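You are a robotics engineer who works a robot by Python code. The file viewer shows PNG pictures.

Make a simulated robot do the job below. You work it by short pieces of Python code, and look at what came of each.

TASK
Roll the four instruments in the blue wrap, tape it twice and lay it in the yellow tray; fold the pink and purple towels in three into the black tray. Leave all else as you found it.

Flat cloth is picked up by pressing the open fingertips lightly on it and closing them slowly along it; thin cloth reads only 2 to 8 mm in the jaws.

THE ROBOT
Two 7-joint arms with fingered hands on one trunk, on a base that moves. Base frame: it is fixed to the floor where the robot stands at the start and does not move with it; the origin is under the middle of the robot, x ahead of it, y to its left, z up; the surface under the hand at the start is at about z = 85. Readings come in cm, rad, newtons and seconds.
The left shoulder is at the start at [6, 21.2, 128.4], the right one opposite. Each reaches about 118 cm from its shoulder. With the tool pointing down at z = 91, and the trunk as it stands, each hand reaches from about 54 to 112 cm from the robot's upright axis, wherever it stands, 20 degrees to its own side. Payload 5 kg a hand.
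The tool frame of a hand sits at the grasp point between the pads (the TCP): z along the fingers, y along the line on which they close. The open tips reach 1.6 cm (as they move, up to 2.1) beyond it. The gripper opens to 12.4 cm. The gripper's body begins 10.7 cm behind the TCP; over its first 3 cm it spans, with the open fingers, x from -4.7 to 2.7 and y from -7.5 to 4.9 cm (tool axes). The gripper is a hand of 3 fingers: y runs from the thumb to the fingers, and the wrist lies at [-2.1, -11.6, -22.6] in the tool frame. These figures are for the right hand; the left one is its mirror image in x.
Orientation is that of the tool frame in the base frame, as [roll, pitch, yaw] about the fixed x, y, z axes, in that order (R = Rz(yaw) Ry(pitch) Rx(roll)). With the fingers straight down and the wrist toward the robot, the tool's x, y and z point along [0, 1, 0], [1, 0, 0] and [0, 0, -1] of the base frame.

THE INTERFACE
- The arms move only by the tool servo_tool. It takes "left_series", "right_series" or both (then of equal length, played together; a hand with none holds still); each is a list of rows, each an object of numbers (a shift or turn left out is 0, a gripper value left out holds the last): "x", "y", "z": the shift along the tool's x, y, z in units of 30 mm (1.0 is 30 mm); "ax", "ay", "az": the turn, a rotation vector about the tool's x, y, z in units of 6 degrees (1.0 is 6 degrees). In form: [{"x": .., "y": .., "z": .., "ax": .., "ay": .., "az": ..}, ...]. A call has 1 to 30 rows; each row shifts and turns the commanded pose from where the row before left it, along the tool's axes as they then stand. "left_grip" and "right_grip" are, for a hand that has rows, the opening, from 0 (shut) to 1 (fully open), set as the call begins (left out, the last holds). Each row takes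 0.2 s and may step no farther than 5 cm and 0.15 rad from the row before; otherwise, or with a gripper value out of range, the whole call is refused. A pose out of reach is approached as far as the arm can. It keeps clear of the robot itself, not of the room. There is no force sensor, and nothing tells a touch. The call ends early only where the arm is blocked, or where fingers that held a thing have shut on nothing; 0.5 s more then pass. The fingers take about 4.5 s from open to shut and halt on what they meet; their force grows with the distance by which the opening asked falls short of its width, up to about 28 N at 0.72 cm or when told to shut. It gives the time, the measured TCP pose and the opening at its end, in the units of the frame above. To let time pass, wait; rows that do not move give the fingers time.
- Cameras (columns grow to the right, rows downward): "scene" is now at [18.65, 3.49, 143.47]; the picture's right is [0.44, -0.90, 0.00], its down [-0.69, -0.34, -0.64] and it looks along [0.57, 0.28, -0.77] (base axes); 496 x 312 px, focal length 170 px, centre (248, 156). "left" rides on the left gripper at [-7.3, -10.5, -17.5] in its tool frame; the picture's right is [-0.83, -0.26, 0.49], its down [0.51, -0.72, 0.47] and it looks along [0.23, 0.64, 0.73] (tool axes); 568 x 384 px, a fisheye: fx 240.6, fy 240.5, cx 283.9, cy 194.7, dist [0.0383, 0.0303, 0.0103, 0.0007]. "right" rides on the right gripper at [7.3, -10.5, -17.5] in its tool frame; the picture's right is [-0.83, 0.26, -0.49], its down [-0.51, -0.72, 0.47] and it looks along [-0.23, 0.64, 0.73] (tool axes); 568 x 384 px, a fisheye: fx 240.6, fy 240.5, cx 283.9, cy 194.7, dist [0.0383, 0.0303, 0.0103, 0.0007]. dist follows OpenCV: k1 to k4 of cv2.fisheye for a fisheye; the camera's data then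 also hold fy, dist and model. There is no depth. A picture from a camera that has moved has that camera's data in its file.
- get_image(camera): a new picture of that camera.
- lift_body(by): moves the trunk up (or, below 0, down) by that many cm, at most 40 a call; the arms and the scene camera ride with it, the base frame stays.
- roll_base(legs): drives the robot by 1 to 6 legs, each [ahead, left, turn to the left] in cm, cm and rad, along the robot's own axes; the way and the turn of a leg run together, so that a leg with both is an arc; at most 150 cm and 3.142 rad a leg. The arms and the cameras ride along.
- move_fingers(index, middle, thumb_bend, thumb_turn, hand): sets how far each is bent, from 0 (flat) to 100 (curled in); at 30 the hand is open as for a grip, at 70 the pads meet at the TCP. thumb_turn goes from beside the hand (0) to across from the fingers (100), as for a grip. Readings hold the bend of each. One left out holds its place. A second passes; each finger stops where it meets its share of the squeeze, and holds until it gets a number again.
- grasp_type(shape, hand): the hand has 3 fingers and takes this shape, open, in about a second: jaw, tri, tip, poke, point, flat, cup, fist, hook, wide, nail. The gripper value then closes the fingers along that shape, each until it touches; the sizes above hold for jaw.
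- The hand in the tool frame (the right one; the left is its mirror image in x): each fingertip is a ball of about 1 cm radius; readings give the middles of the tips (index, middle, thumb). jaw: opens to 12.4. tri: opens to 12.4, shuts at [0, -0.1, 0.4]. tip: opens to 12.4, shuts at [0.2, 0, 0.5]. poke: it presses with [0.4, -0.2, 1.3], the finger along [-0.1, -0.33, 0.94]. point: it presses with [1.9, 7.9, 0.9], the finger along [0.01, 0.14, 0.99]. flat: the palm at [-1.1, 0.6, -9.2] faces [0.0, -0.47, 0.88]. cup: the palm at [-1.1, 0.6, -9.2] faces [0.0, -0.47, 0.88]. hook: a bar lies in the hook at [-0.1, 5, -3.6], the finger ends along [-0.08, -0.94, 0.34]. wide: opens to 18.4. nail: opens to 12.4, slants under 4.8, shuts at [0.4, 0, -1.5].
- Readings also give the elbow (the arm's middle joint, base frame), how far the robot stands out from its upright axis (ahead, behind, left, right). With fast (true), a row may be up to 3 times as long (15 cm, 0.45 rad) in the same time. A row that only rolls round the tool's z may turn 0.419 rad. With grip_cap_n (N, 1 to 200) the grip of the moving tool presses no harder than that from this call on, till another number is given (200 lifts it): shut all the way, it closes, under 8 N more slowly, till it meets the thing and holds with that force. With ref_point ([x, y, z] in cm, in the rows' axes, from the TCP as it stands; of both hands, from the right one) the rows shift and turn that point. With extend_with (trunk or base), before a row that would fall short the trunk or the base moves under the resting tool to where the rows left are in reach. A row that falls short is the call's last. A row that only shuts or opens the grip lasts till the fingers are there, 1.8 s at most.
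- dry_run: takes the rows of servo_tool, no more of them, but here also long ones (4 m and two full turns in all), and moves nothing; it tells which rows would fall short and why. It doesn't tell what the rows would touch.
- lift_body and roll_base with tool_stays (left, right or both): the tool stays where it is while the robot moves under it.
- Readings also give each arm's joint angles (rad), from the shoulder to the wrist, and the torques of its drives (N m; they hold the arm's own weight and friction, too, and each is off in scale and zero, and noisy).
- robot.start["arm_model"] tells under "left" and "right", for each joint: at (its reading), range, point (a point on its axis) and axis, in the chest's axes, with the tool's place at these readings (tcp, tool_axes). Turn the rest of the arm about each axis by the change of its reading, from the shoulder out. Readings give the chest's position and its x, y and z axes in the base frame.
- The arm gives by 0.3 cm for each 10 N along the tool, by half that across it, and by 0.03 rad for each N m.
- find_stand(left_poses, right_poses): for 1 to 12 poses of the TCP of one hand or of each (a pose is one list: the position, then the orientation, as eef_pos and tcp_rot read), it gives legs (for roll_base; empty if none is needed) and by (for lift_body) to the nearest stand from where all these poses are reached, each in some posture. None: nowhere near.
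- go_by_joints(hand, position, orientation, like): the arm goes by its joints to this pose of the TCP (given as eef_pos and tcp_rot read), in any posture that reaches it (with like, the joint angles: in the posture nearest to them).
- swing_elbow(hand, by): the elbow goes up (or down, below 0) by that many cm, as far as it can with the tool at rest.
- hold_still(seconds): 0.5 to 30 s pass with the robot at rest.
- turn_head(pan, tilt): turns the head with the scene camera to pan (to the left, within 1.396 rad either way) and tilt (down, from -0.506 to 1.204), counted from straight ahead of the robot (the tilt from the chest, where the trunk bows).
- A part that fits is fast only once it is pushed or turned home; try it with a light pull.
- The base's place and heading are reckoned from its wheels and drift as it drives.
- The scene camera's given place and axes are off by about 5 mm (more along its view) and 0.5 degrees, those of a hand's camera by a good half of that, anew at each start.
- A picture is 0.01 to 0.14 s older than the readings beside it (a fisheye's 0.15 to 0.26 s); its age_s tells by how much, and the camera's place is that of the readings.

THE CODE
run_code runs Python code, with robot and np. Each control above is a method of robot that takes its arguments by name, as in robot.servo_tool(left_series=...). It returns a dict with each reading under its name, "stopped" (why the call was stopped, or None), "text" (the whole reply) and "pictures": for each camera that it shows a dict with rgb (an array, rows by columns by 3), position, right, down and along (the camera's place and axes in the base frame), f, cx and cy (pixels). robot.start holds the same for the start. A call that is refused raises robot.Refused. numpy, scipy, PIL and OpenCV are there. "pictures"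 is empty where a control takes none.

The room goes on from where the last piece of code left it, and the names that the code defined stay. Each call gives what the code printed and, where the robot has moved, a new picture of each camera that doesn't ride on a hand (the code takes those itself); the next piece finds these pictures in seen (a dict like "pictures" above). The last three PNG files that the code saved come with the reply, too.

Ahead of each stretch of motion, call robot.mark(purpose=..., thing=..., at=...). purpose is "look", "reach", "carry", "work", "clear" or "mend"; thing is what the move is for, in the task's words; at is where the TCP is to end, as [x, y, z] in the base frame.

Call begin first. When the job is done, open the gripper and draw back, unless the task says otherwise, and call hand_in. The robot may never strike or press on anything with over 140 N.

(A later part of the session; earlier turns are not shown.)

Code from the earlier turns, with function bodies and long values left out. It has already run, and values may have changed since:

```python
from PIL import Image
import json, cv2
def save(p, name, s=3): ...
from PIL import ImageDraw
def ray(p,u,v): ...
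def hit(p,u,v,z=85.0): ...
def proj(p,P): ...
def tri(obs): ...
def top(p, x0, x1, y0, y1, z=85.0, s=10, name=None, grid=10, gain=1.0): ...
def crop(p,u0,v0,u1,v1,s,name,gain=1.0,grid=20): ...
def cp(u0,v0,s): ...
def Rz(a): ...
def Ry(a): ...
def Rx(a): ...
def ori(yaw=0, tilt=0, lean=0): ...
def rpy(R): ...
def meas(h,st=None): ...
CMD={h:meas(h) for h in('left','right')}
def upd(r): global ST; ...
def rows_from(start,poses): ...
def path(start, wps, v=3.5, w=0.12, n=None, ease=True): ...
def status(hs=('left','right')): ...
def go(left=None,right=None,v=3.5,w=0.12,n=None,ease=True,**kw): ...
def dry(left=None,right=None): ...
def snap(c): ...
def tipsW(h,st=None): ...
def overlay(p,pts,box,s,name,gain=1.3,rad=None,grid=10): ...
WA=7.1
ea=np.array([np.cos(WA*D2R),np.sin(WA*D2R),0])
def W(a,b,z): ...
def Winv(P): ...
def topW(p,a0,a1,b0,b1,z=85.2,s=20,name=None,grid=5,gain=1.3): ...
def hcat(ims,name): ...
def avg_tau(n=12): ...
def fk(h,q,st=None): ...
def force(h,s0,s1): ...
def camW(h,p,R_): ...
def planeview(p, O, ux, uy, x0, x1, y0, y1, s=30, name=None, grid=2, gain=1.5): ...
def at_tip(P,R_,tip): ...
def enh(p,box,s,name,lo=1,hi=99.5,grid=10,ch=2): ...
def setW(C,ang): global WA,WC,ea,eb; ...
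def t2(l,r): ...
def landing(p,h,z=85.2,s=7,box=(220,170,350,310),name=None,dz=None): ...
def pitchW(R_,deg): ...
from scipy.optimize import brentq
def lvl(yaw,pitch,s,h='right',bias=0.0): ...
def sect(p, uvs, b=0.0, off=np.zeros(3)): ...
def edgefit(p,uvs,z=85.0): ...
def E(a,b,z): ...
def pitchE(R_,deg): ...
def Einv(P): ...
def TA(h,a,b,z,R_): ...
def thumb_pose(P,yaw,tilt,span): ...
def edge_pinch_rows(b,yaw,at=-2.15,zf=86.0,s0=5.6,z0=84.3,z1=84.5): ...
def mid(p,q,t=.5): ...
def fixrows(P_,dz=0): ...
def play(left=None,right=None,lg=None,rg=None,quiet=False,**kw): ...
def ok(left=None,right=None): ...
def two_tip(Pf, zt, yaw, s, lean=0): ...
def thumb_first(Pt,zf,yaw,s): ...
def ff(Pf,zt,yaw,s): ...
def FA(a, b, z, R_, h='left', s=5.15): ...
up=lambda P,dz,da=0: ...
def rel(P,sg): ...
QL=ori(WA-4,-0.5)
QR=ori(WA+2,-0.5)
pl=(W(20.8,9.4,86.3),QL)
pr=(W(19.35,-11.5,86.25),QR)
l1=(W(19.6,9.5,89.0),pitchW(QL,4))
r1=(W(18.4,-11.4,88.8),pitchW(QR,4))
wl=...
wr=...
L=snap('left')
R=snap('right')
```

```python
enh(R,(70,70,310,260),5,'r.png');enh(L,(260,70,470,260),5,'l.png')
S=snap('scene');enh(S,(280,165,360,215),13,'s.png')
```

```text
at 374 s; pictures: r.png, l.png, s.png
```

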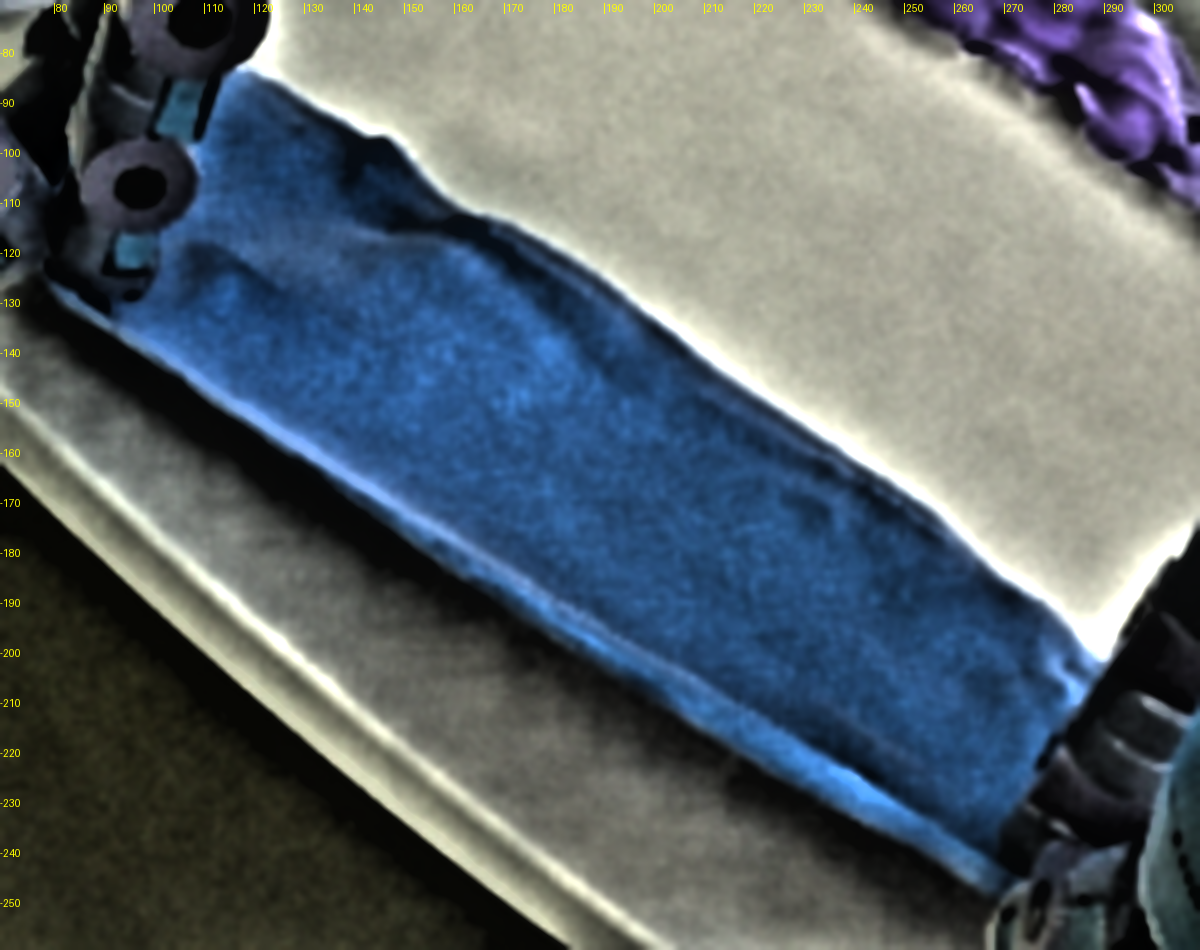

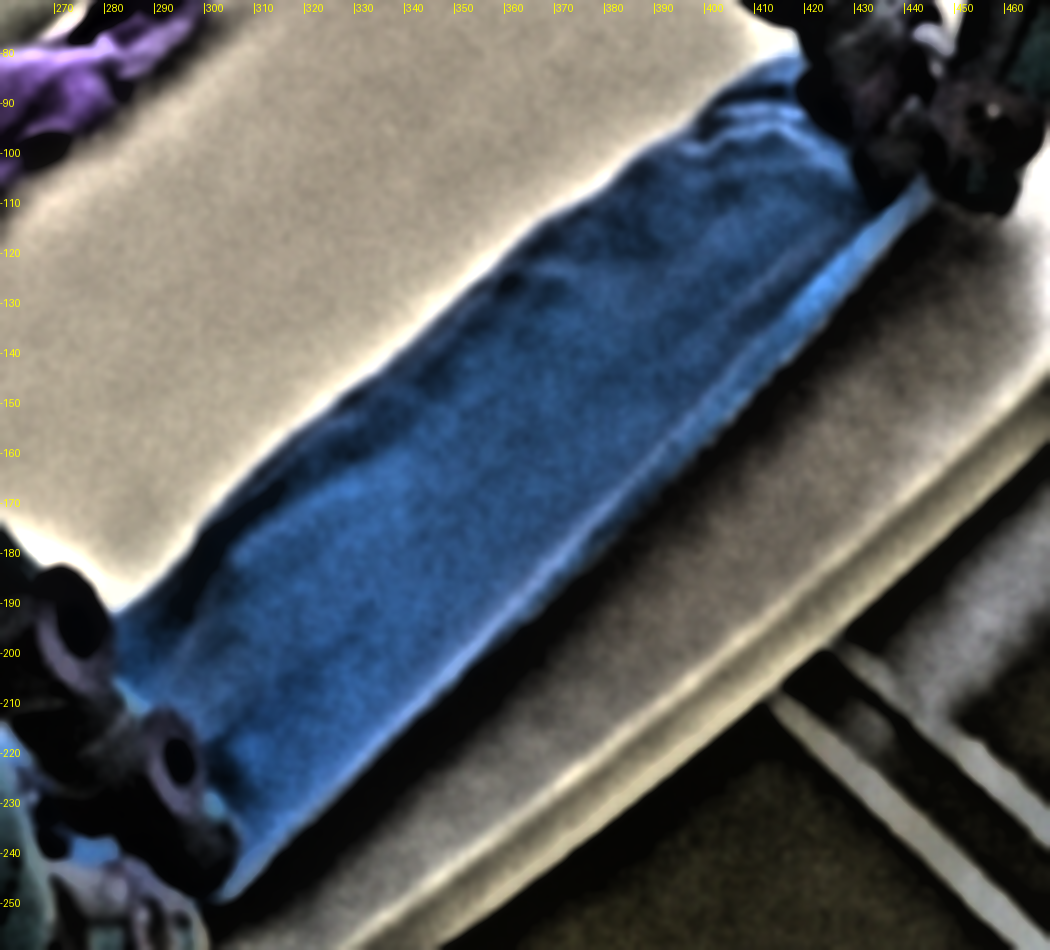

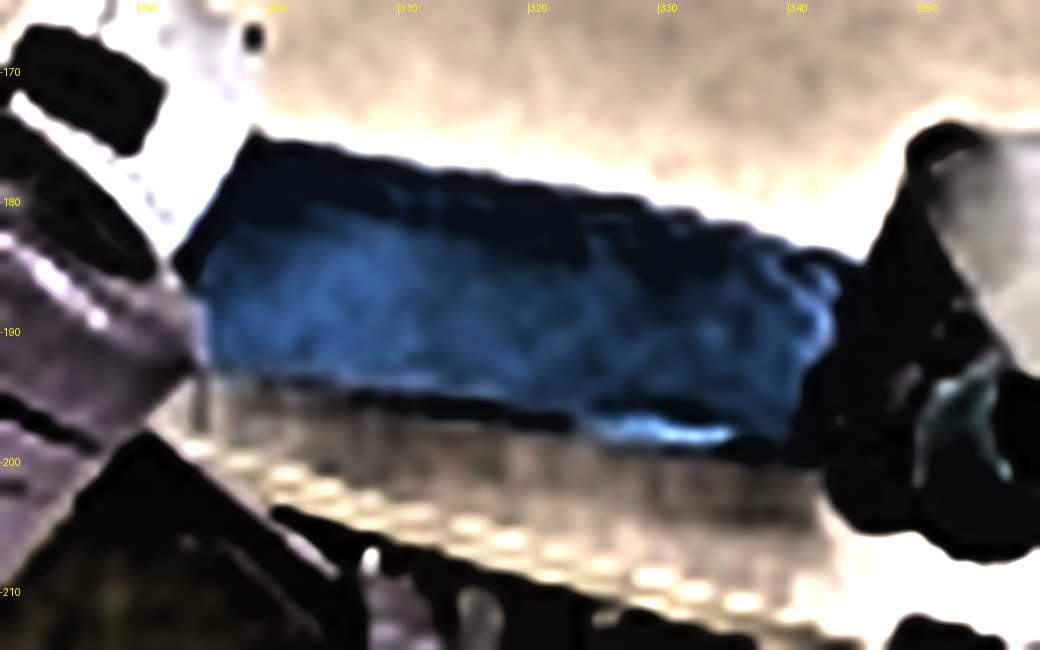

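```python
status()
l0=CMD['left'];r0=CMD['right']
l1=(W(2.6,10.3,86.9),l0[1]);r1=(W(4.1,-11.1,86.9),r0[1])
robot.mark(purpose='work',thing='blue wrap, lay the tail down',at=list(r1[0]))
go([l1],[r1],n=3,quiet=True)
def rel2(P): return [(P[0]+np.array([0,0,z])+ea*a,P[1]) for a,z in [(0.15,0.1),(0.4,0.3),(0.65,0.55),(0.9,0.8),(1.15,1.05),(1.4,1.3),(1.6,1.5),(1.7,1.6)]]
play(rel2(l1),rel2(r1),lg=0.3,rg=0.3)
print([Winv(t).round(2) for t in tipsW('left')],[Winv(t).round(2) for t in tipsW('right')])
L=snap('left');R=snap('right')
hcat([topW(L,-4,20,-18,18,86.0,20,gain=1.6),topW(R,-4,20,-18,18,86.0,20,gain=1.6)],'t.png')
crop(R,60,70,320,290,5,'r.png',gain=2.2);crop(L,250,70,480,290,5,'l.png',gain=2.2)
```

```text
left t 373.9 pos [51.81  4.53 87.72] err [-0.14  0.02  0.12] rot err [-0.1  0.4  0.5] w 0.0 tips [[-1.35, 0.21, 0.45], [1.53, 0.09, 0.37], [-0.08, -1.0, 0.39]] 
   q [1.777, 0.677, -1.965, 2.41, 0.304, -1.604, 1.868] tau [30.02, 3.19, 13.72, 5.68, -0.93, -1.01, 0.08] elbow [44.41, 48.52, 119.41] bend [70.0, 72.0, 70.0, 100.0]
right t 373.9 pos [ 56.8  -16.56  87.62] err [ 0.1  -0.14  0.02] rot err [ 0.2  0.3 -0.2] w 0.0 tips [[0.47, 0.37, 0.46], [-1.45, 0.1, 0.34], [-0.09, -1.19, 0.53]] 
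   q [1.974, 1.054, -2.149, 2.353, 0.243, -0.983, 1.546] tau [30.24, 0.71, 14.04, 4.74, -1.85, -0.47, 0.23] elbow [32.32, -61.31, 126.49] bend [69.0, 72.0, 70.0, 100.0]
left t 377.0 pos [53.92  4.99 88.67] err [-0.11  0.17  0.17] rot err [-0.1  0.2  0.2] w 3.81 tips [[-0.78, 2.82, 0.57], [1.68, 2.81, 0.5], [0.03, -2.83, 0.42]] 
   q [1.808, 0.696, -1.951, 2.388, 0.335, -1.56, 1.836] tau [30.49, 1.35, 13.72, 4.37, -1.34, -0.37, 0.23] elbow [44.1, 49.3, 120.59] bend [59.0, 58.0, 58.0, 100.0]
right t 377.0 pos [ 58.88 -16.35  88.51] err [ 0.2  -0.23  0.01] rot err [ 0.1  0.2 -0.2] w 3.63 tips [[0.82, 2.76, 0.48], [-1.59, 2.93, 0.52], [0.03, -2.98, 0.38]] 
   q [2.011, 1.033, -2.143, 2.32, 0.295, -0.96, 1.529] tau [31.1, -1.26, 15.32, 5.26, -1.48, 0.18, 0.29] elbow [33.2, -60.69, 127.4] bend [58.0, 58.0, 59.0, 100.0]
[array([ 6.92,  9.24, 88.54]), array([ 7.31, 11.66, 88.67]), array([ 1.54, 10.99, 87.8 ])] [array([  8.63, -10.17,  88.46]), array([  9.13, -12.54,  88.5 ]), array([  3.11, -11.73,  87.66])]
at 377 s; pictures: scene, t.png, r.png, l.png
```

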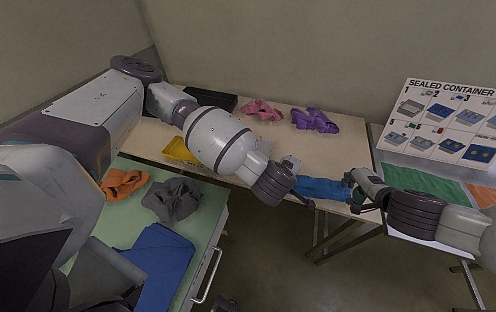

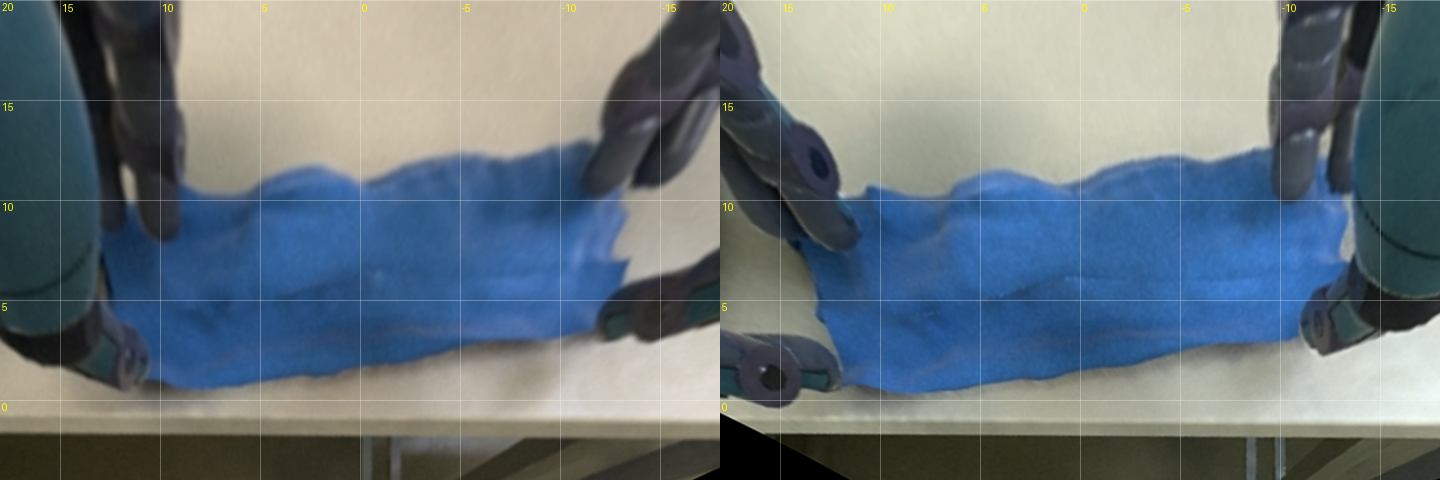

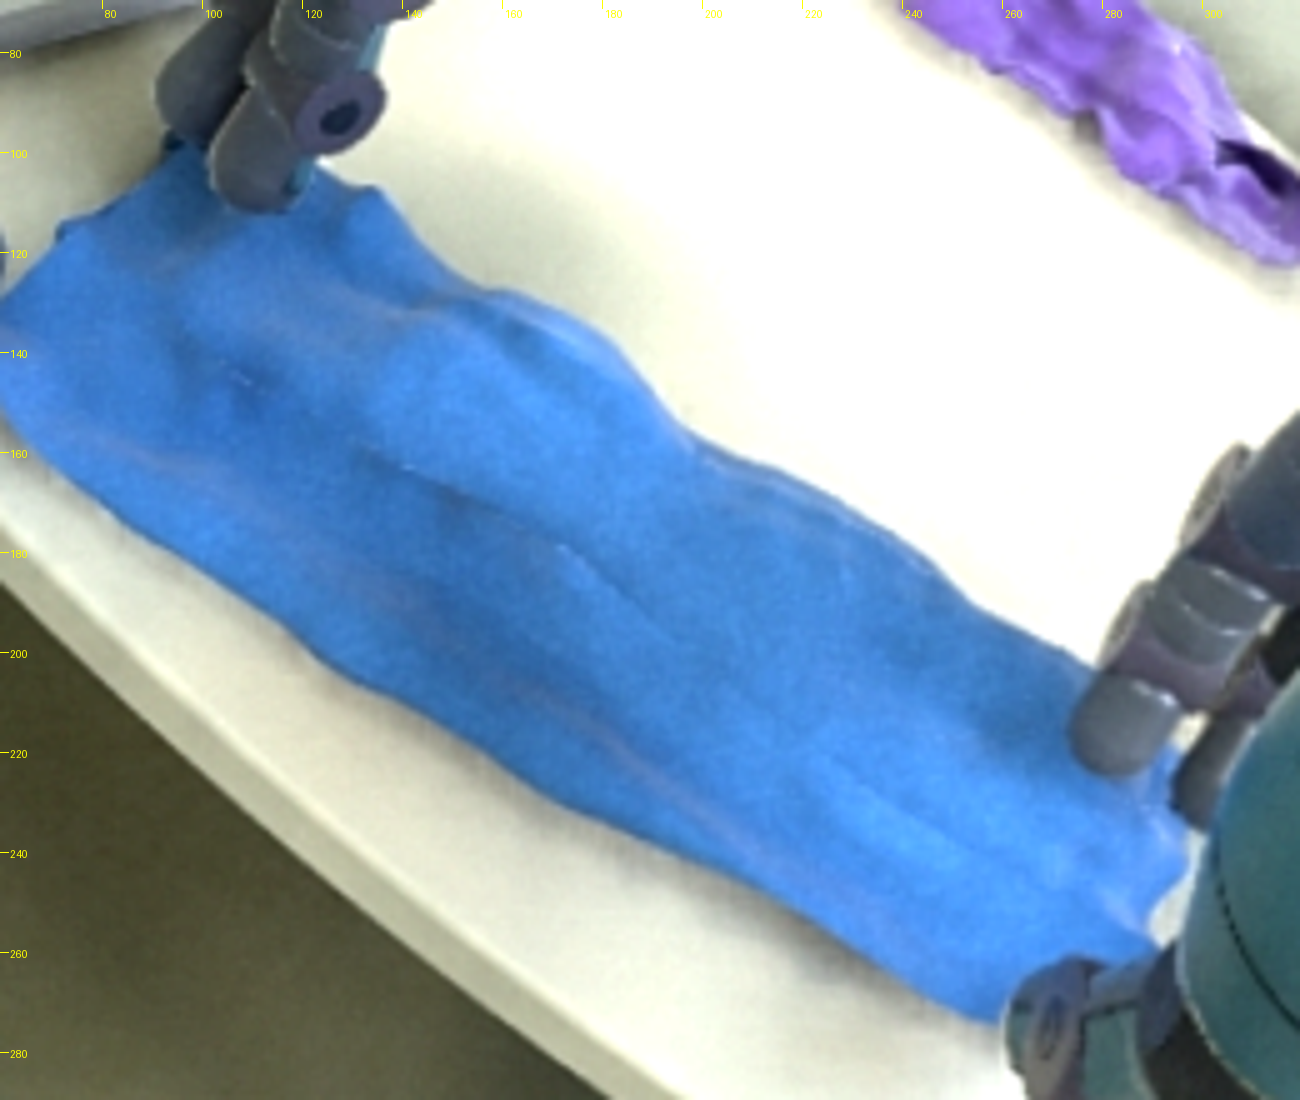

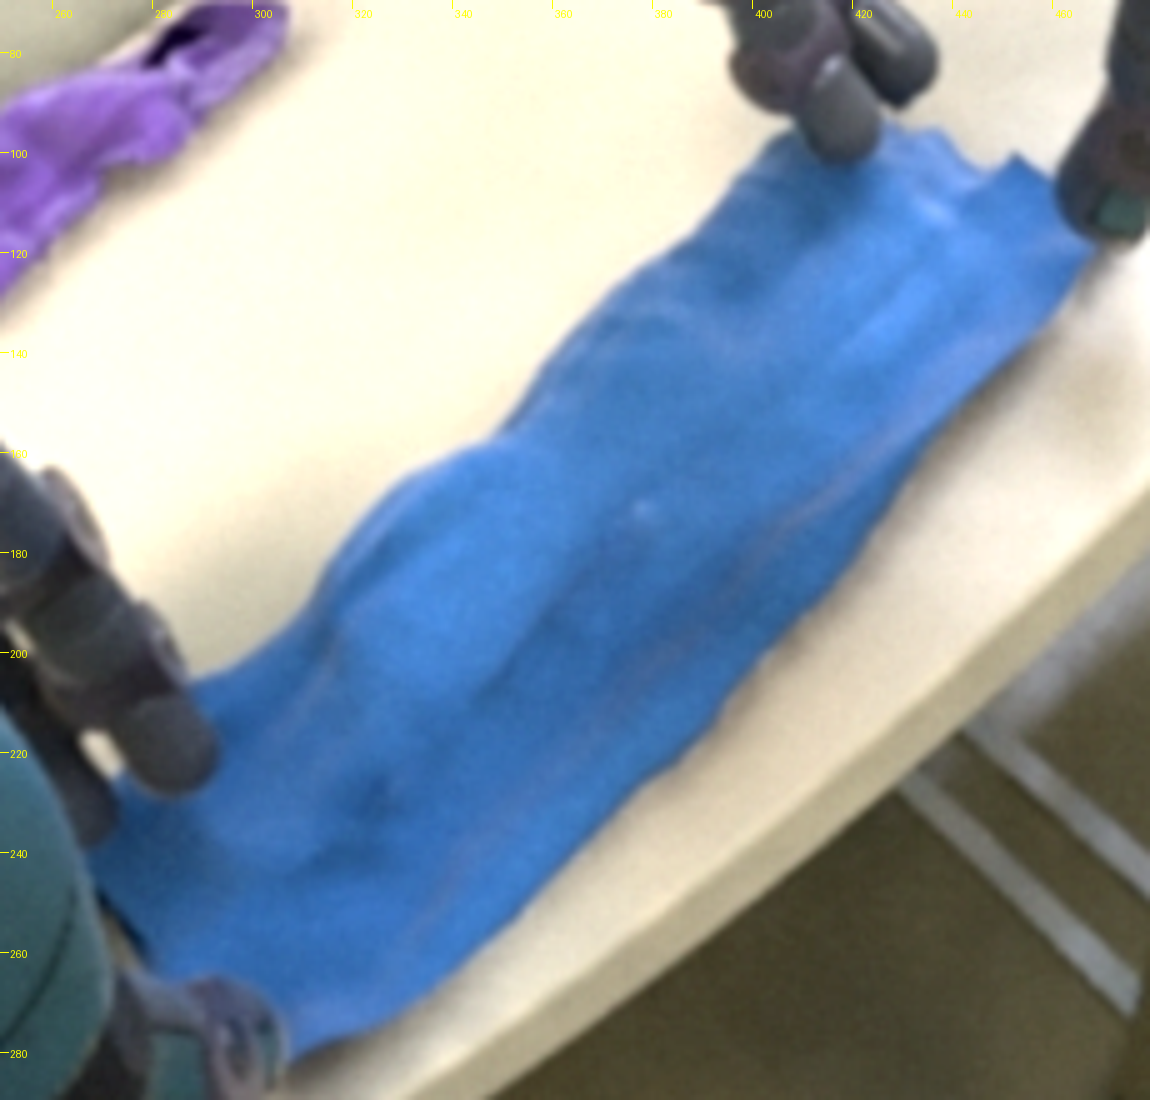

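```python
def spread_rows(Pt,yaw,s0,s1,zf,zt):
    Pf=np.array(Pt)+Rz(yaw)@np.array([s0,0,0]);Pf[2]=zf
    ss=list(np.arange(s0,s1,0.55))+[s1]
    def one(s):
        t=brentq(lambda t:(ori(yaw,t)@np.array([0,s,0.13]))[2]-(zf-zt),-60,60)
        return at_tip(Pf,ori(yaw,t),[0,s/2-0.08,0.5])
    return [one(s) for s in ss]
SL=spread_rows(W(3.6,10.7,0),WA+2,5.7,11.5,85.85,85.92);SR=spread_rows(W(5.9,-12.0,0),WA+9,5.7,11.5,85.82,85.88)
robot.mark(purpose='work',thing='blue wrap, smooth out the tail',at=list(SR[-1][0]))
wl=[up(SL[0],1.6),up(SL[0],0.7)];wr=[up(SR[0],1.6),up(SR[0],0.7)]
print(ok([mid(CMD['left'],wl[0]),wl[0]]+SL,[mid(CMD['right'],wr[0]),wr[0]]+SR))
go(wl,wr,n=6)
L=snap('left');R=snap('right')
hcat([landing(L,'left',85.4,6,(230,190,350,310)),landing(R,'right',85.4,6,(218,190,338,310))],'l.png')
hcat([topW(L,-4,20,-18,18,86.0,20,gain=1.6),topW(R,-4,20,-18,18,86.0,20,gain=1.6)],'t.png');enh(R,(60,70,320,310),5,'r.png')
```

```text
True
left t 378.6 pos [56.07  5.74 87.12] err [-0.08  0.09  0.1 ] rot err [0.1 0.2 0.2] w 3.81 tips [[-0.78, 2.82, 0.57], [1.68, 2.81, 0.5], [0.03, -2.83, 0.42]] 
   q [1.784, 0.684, -1.861, 2.276, 0.562, -1.567, 1.909] tau [31.87, 1.05, 15.72, 4.81, -1.27, -0.28, 0.38] elbow [44.41, 48.69, 119.99] bend [59.0, 58.0, 58.0, 100.0]
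right t 378.6 pos [ 61.96 -16.35  86.98] err [ 0.26 -0.23 -0.01] rot err [ 0.1 -0.2 -0.6] w 3.63 tips [[0.82, 2.76, 0.48], [-1.59, 2.93, 0.52], [0.03, -2.98, 0.38]] 
   q [2.079, 0.951, -2.171, 2.182, 0.571, -0.857, 1.4] tau [34.42, -0.05, 16.46, 3.59, -1.28, 0.47, 0.29] elbow [36.2, -58.39, 129.5] bend [58.0, 58.0, 59.0, 100.0]
at 379 s; pictures: scene, l.png, t.png, r.png
```

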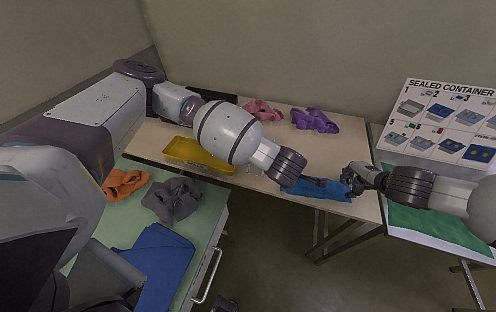

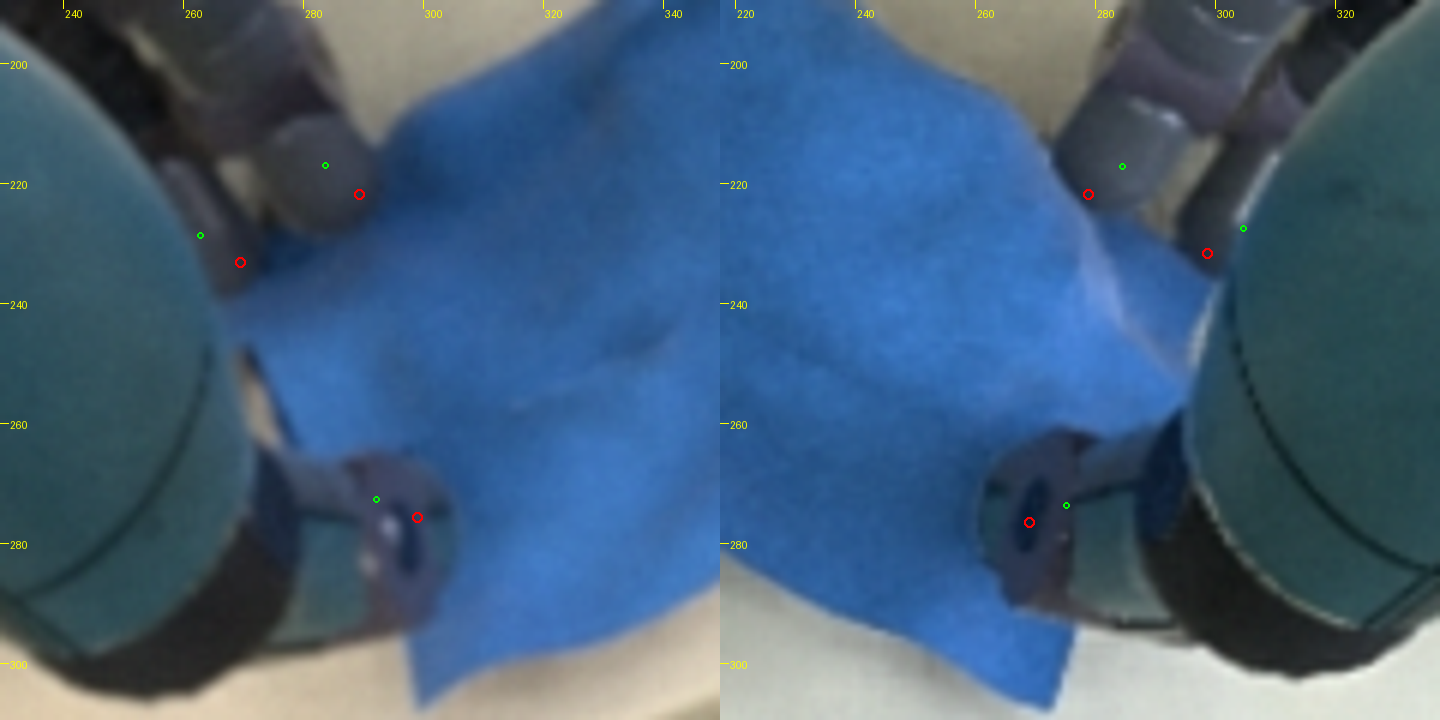

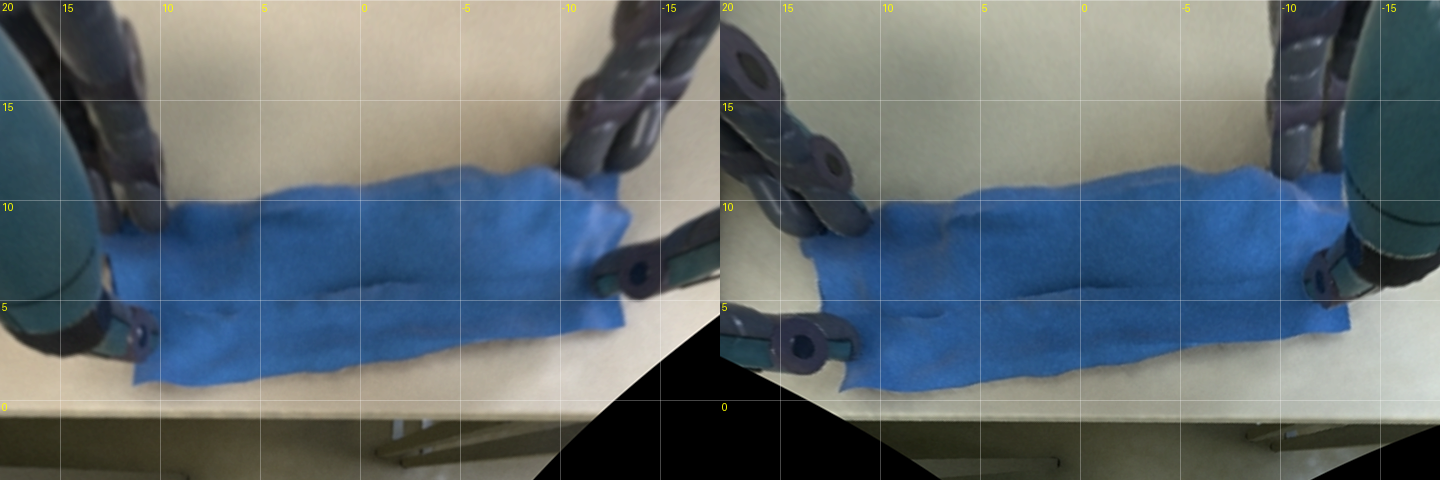

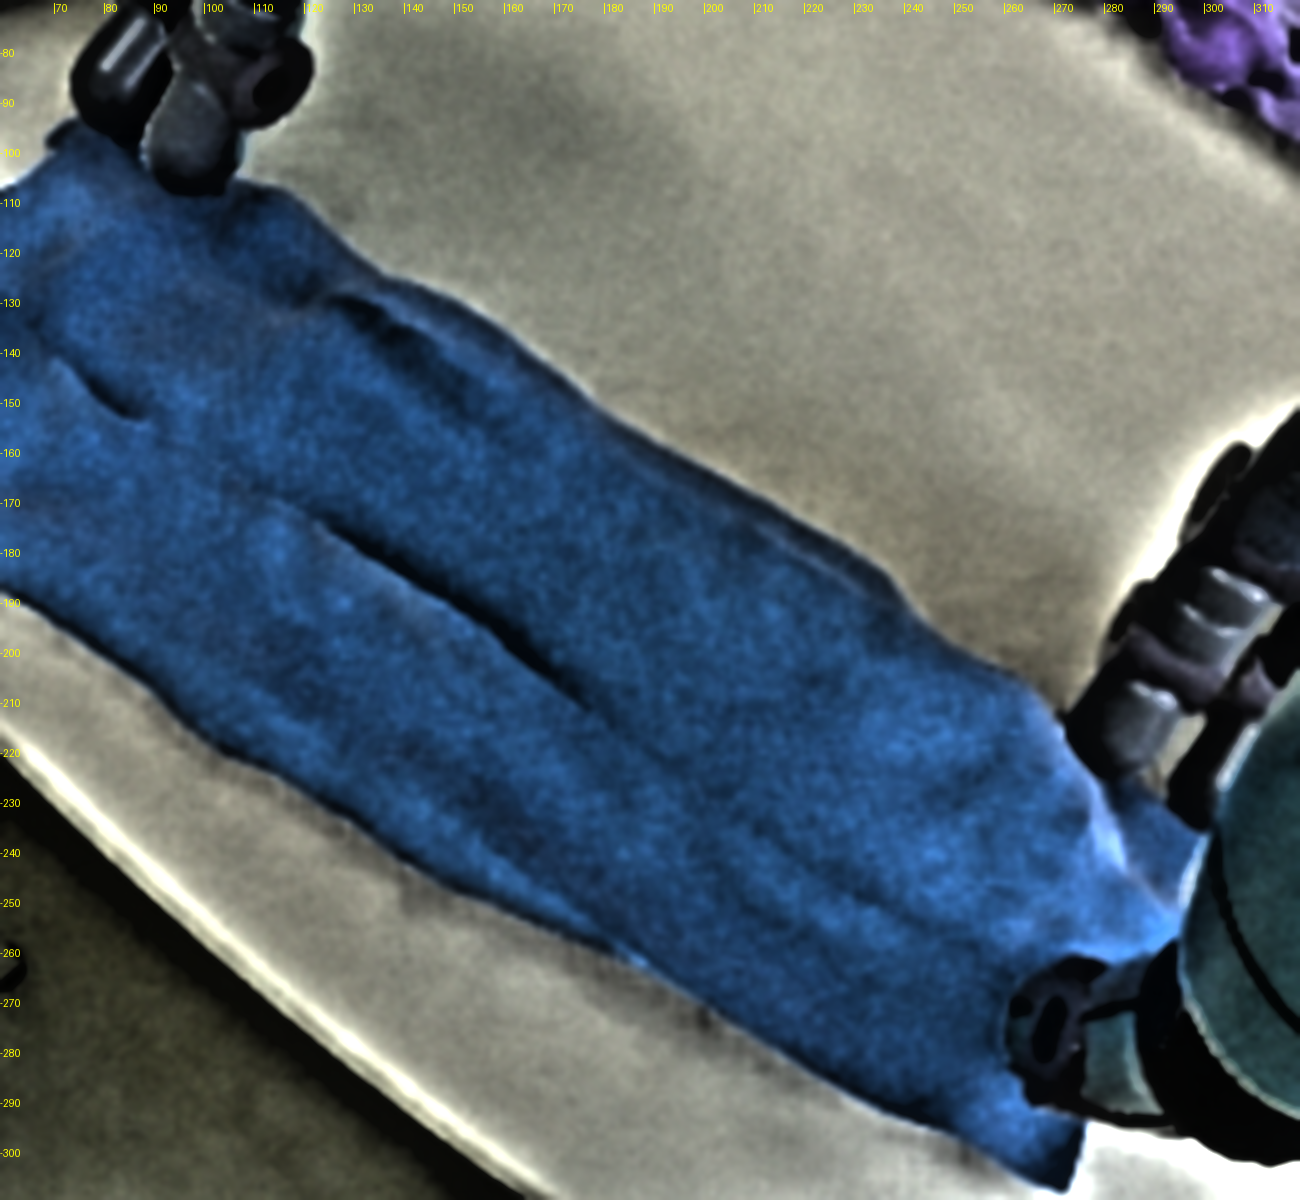

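```python
def stretch(p,box,s,name,ch=2,lo=1,hi=99):
    u0,v0,u1,v1=box;im=p['rgb'][v0:v1,u0:u1].astype(np.float32)
    m=(im[...,2]>1.5*im[...,0]);g=cv2.GaussianBlur(im[...,1]+im[...,2],(0,0),0.7)
    a,b=np.percentile(g[m],[lo,hi]);o=np.clip((g-a)/(b-a),0,1)*255
    o=np.where(m[...,None],np.stack([o,o,o],-1),im*[1.2,1.0,0.6]).clip(0,255).astype(np.uint8)
    I=Image.fromarray(o).resize(((u1-u0)*s,(v1-v0)*s),Image.BICUBIC);D=ImageDraw.Draw(I)
    for u in range((u0//20+1)*20,u1,20):D.text(((u-u0+.5)*s,2),'|'+str(u),fill=(255,0,0))
    for v in range((v0//20+1)*20,v1,20):D.text((0,(v-v0+.5)*s-5),'-'+str(v),fill=(255,0,0))
    I.save(name)
def snapN(cam,n=8):
    ps=[snap(cam) for _ in range(n)];p=dict(ps[-1]);p['rgb']=np.mean([q['rgb'].astype(np.float32) for q in ps],0);return p
La=snapN('left',4);Ra=snapN('right',4)
stretch(Ra,(10,80,320,320),4,'r.png');stretch(La,(250,70,500,320),4,'l.png')
```

```text
at 379 s; pictures: r.png, l.png
```

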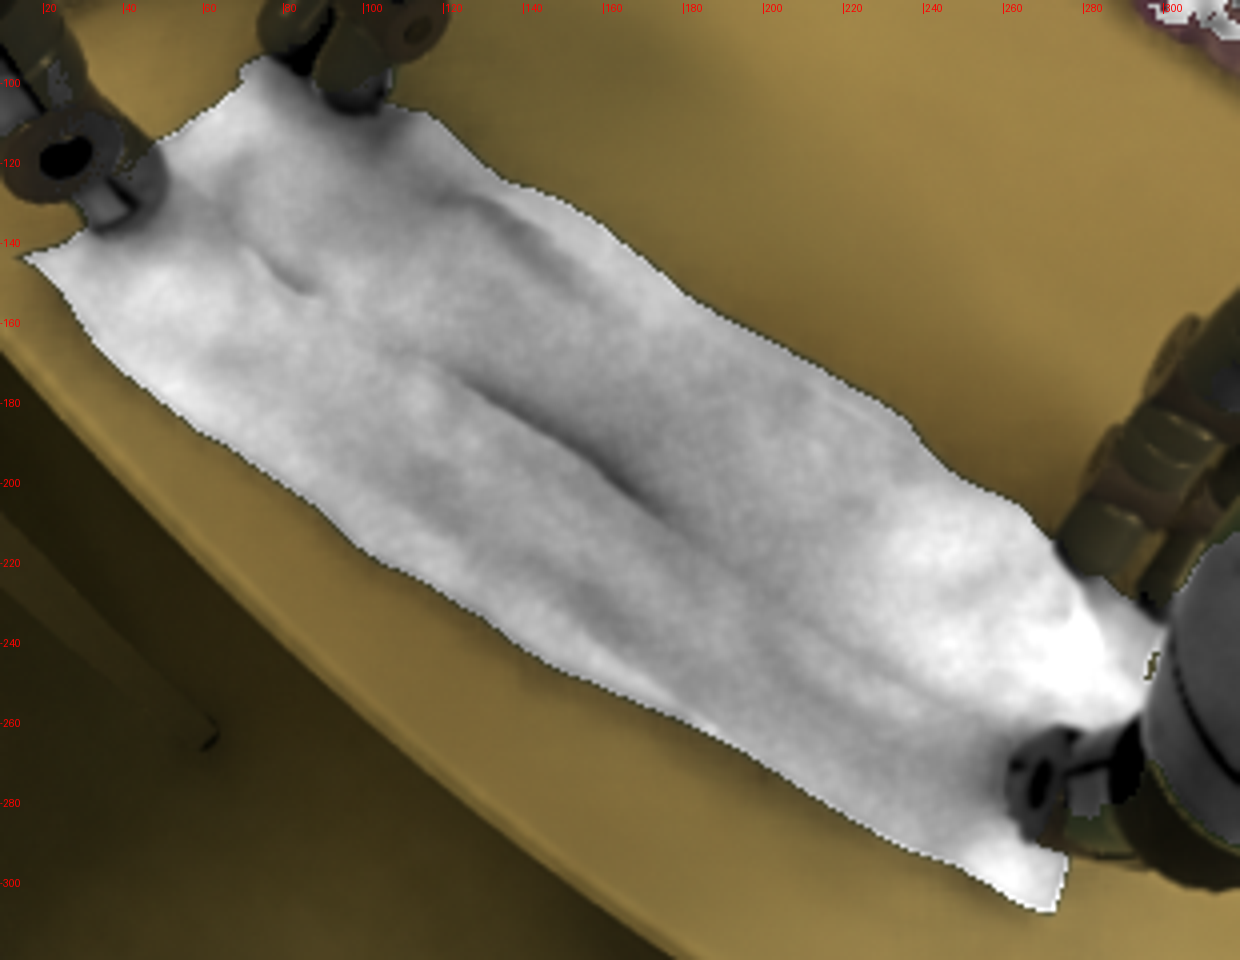

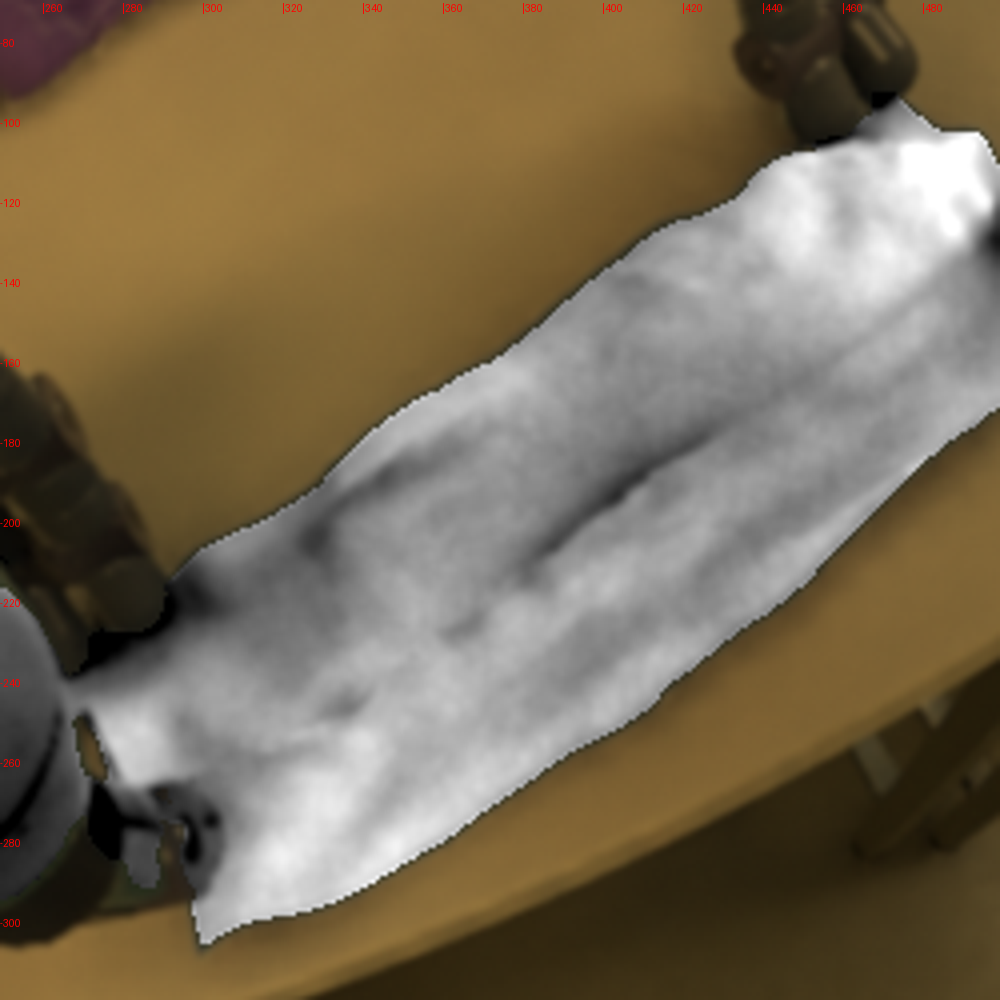

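```python
SL=spread_rows(W(3.65,10.6,0),WA+2,4.55,10.6,85.85,85.92);SR=spread_rows(W(5.7,-11.9,0),WA+7,4.6,10.65,85.80,85.87)
robot.mark(purpose='work',thing='blue wrap, smooth out the tail',at=list(SR[-1][0]))
go([up(SL[0],1.3),up(SL[0],1.0),SL[0]],[up(SR[0],1.3),up(SR[0],1.0),SR[0]],n=7,lg=0.205,rg=0.205)
play(SL[1:6],SR[1:6],lg=0.425,rg=0.425)
print([Winv(t).round(2) for t in tipsW('left')],[Winv(t).round(2) for t in tipsW('right')])
L=snap('left');R=snap('right')
hcat([topW(L,-4,20,-18,18,86.0,20,gain=1.6),topW(R,-4,20,-18,18,86.0,20,gain=1.6)],'t.png')
crop(R,10,80,320,330,4,'r.png',gain=2.0);crop(L,250,70,510,320,4,'l.png',gain=2.0)
```

```text
left t 380.5 pos [55.53  5.59 86.63] err [-0.12  0.14  0.31] rot err [0.1 0.2 0.2] w 2.41 tips [[-0.84, 2.33, 0.49], [1.54, 2.15, 0.49], [-0.01, -2.25, 0.4]] 
   q [1.768, 0.679, -1.861, 2.279, 0.545, -1.576, 1.915] tau [30.89, 1.95, 13.47, 4.61, -0.74, -0.42, 0.17] elbow [44.4, 48.6, 119.41] bend [61.0, 62.0, 62.0, 100.0]
right t 380.5 pos [ 61.14 -16.45  86.57] err [ 0.16 -0.16  0.3 ] rot err [ 0.2 -0.2  0. ] w 2.59 tips [[0.79, 2.12, 0.56], [-1.62, 2.14, 0.48], [0.02, -2.28, 0.24]] 
   q [2.053, 0.96, -2.157, 2.197, 0.545, -0.888, 1.429] tau [30.41, -1.61, 12.53, 3.95, -0.68, 0.13, 0.22] elbow [35.99, -58.61, 128.81] bend [62.0, 62.0, 62.0, 100.0]
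left t 382.0 pos [54.27  5.36 86.47] err [-0.03  0.16  0.15] rot err [0.1 0.  0.2] w 3.96 tips [[-0.85, 2.49, 0.36], [1.48, 3.12, 0.23], [-0.2, -1.4, 0.07]] 
   q [1.756, 0.675, -1.862, 2.304, 0.532, -1.602, 1.934] tau [31.33, 1.88, 13.97, 5.12, -0.86, -0.18, 0.18] elbow [44.41, 48.39, 118.79] bend [62.0, 57.0, 62.0, 100.0]
right t 382.0 pos [ 59.88 -16.82  86.25] err [ 0.22 -0.16 -0.02] rot err [ 0.2  0.  -0.5] w 4.12 tips [[0.88, 2.57, 0.31], [-1.58, 2.84, 0.34], [0.23, -1.45, -0.14]] 
   q [2.058, 0.972, -2.175, 2.224, 0.532, -0.902, 1.449] tau [32.92, -1.98, 14.75, 4.3, -1.19, 0.32, 0.19] elbow [35.48, -59.11, 128.81] bend [61.0, 59.0, 61.0, 100.0]
[array([ 7.14, 10.04, 86.13]), array([ 7.68, 12.4 , 86.27]), array([ 3.23, 10.54, 86.39])] [array([  9.34, -10.8 ,  85.96]), array([  9.89, -13.22,  85.93]), array([  5.42, -11.91,  86.38])]
at 383 s; pictures: scene, t.png, r.png, l.png
```

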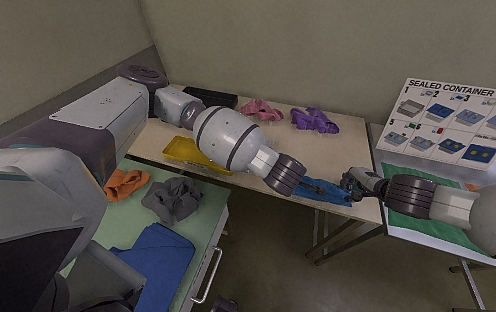

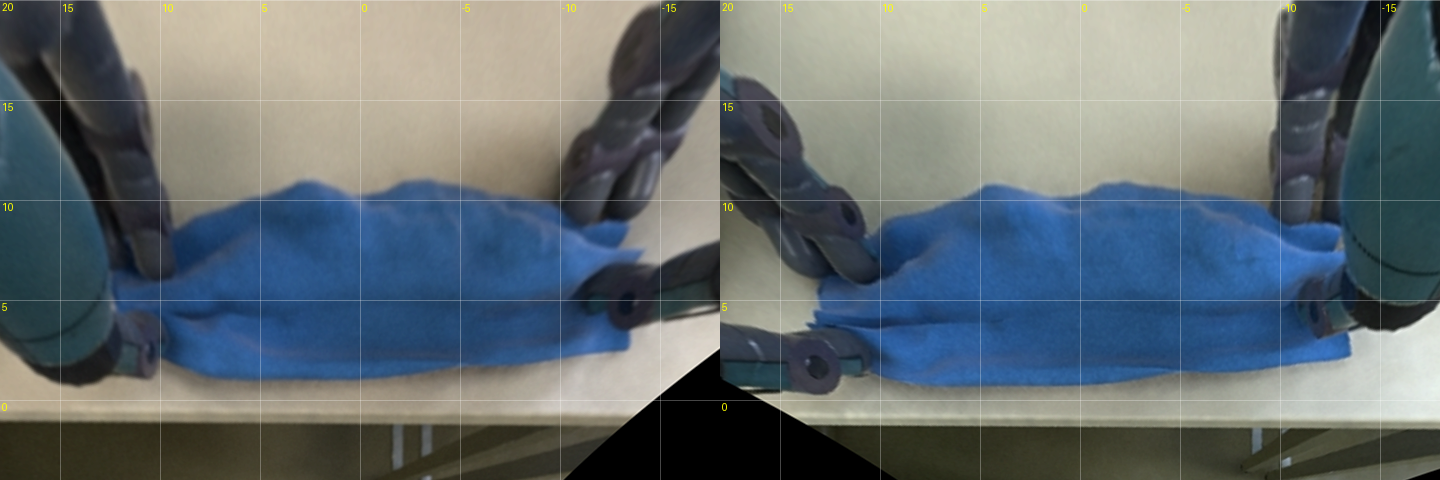

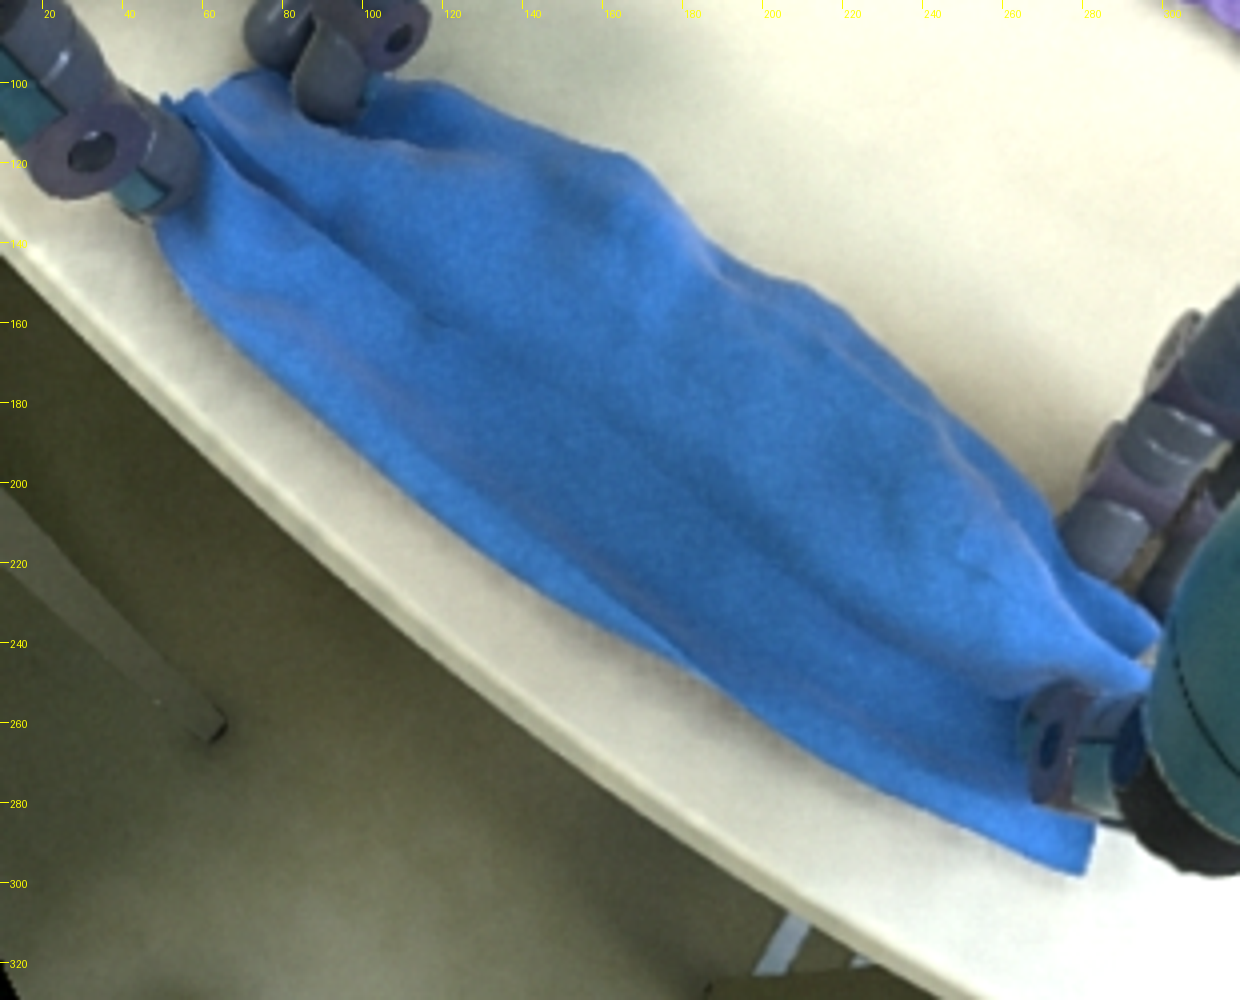

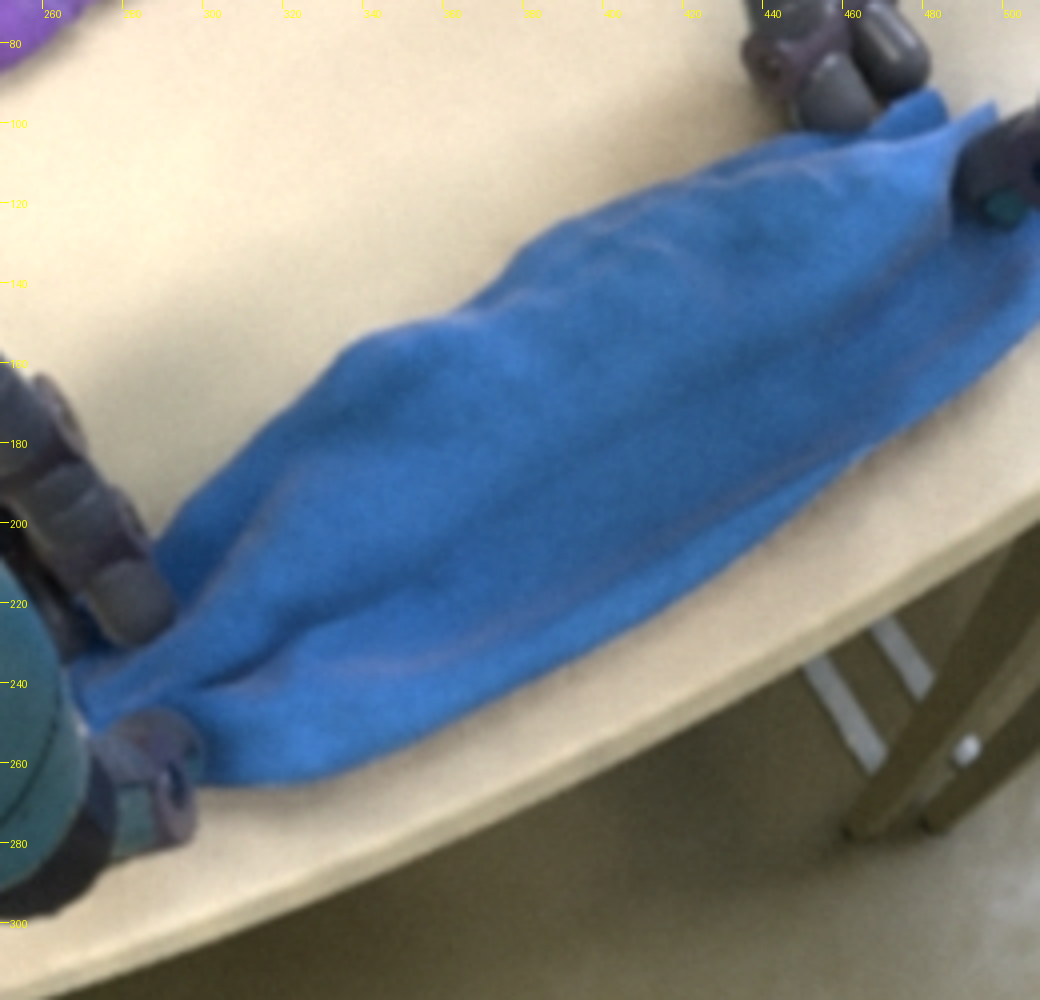

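```python
SL=spread_rows(W(3.65,10.6,0),WA+2,4.55,10.6,85.95,86.3);SR=spread_rows(W(5.7,-11.9,0),WA+7,4.6,10.65,85.92,86.3)
play([mid(CMD['left'],SL[5],t) for t in (.25,.5,.75,1,1)],[mid(CMD['right'],SR[5],t) for t in (.25,.5,.75,1,1)],lg=0.425,rg=0.425)
print([Winv(t).round(2) for t in tipsW('left')],[Winv(t).round(2) for t in tipsW('right')])
L=snap('left');R=snap('right')
hcat([topW(L,-4,20,-18,18,86.0,20,gain=1.6),topW(R,-4,20,-18,18,86.0,20,gain=1.6)],'t.png')
crop(R,10,80,320,330,4,'r.png',gain=2.0);crop(L,250,70,510,320,4,'l.png',gain=2.0)
```

```text
left t 383.9 pos [54.23  5.33 86.7 ] err [-0.09  0.13  0.14] rot err [0.2 0.  0.2] w 3.54 tips [[-0.72, 2.81, 0.53], [1.51, 2.92, 0.44], [-0.01, -2.47, 0.35]] 
   q [1.77, 0.677, -1.855, 2.293, 0.588, -1.58, 1.92] tau [31.43, 1.14, 15.74, 3.84, -0.93, -0.37, 0.2] elbow [44.41, 48.51, 119.51] bend [58.0, 58.0, 60.0, 100.0]
right t 383.9 pos [ 59.88 -16.88  86.55] err [ 0.2  -0.23  0.01] rot err [ 0.3  0.1 -0.3] w 3.47 tips [[0.76, 2.97, 0.35], [-1.66, 2.5, 0.4], [0.07, -2.48, 0.28]] 
   q [2.08, 0.962, -2.182, 2.208, 0.613, -0.89, 1.405] tau [34.54, -1.34, 14.33, 1.94, -1.11, 0.14, 0.27] elbow [35.81, -58.7, 129.61] bend [57.0, 60.0, 60.0, 100.0]
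[array([ 7.39, 10.16, 86.08]), array([ 7.42, 12.39, 86.18]), array([ 2.1 , 10.67, 86.42])] [array([  9.73, -10.93,  86.1 ]), array([  9.54, -13.39,  86.06]), array([  4.4 , -12.25,  86.35])]
at 384 s; pictures: scene, t.png, r.png, l.png
```

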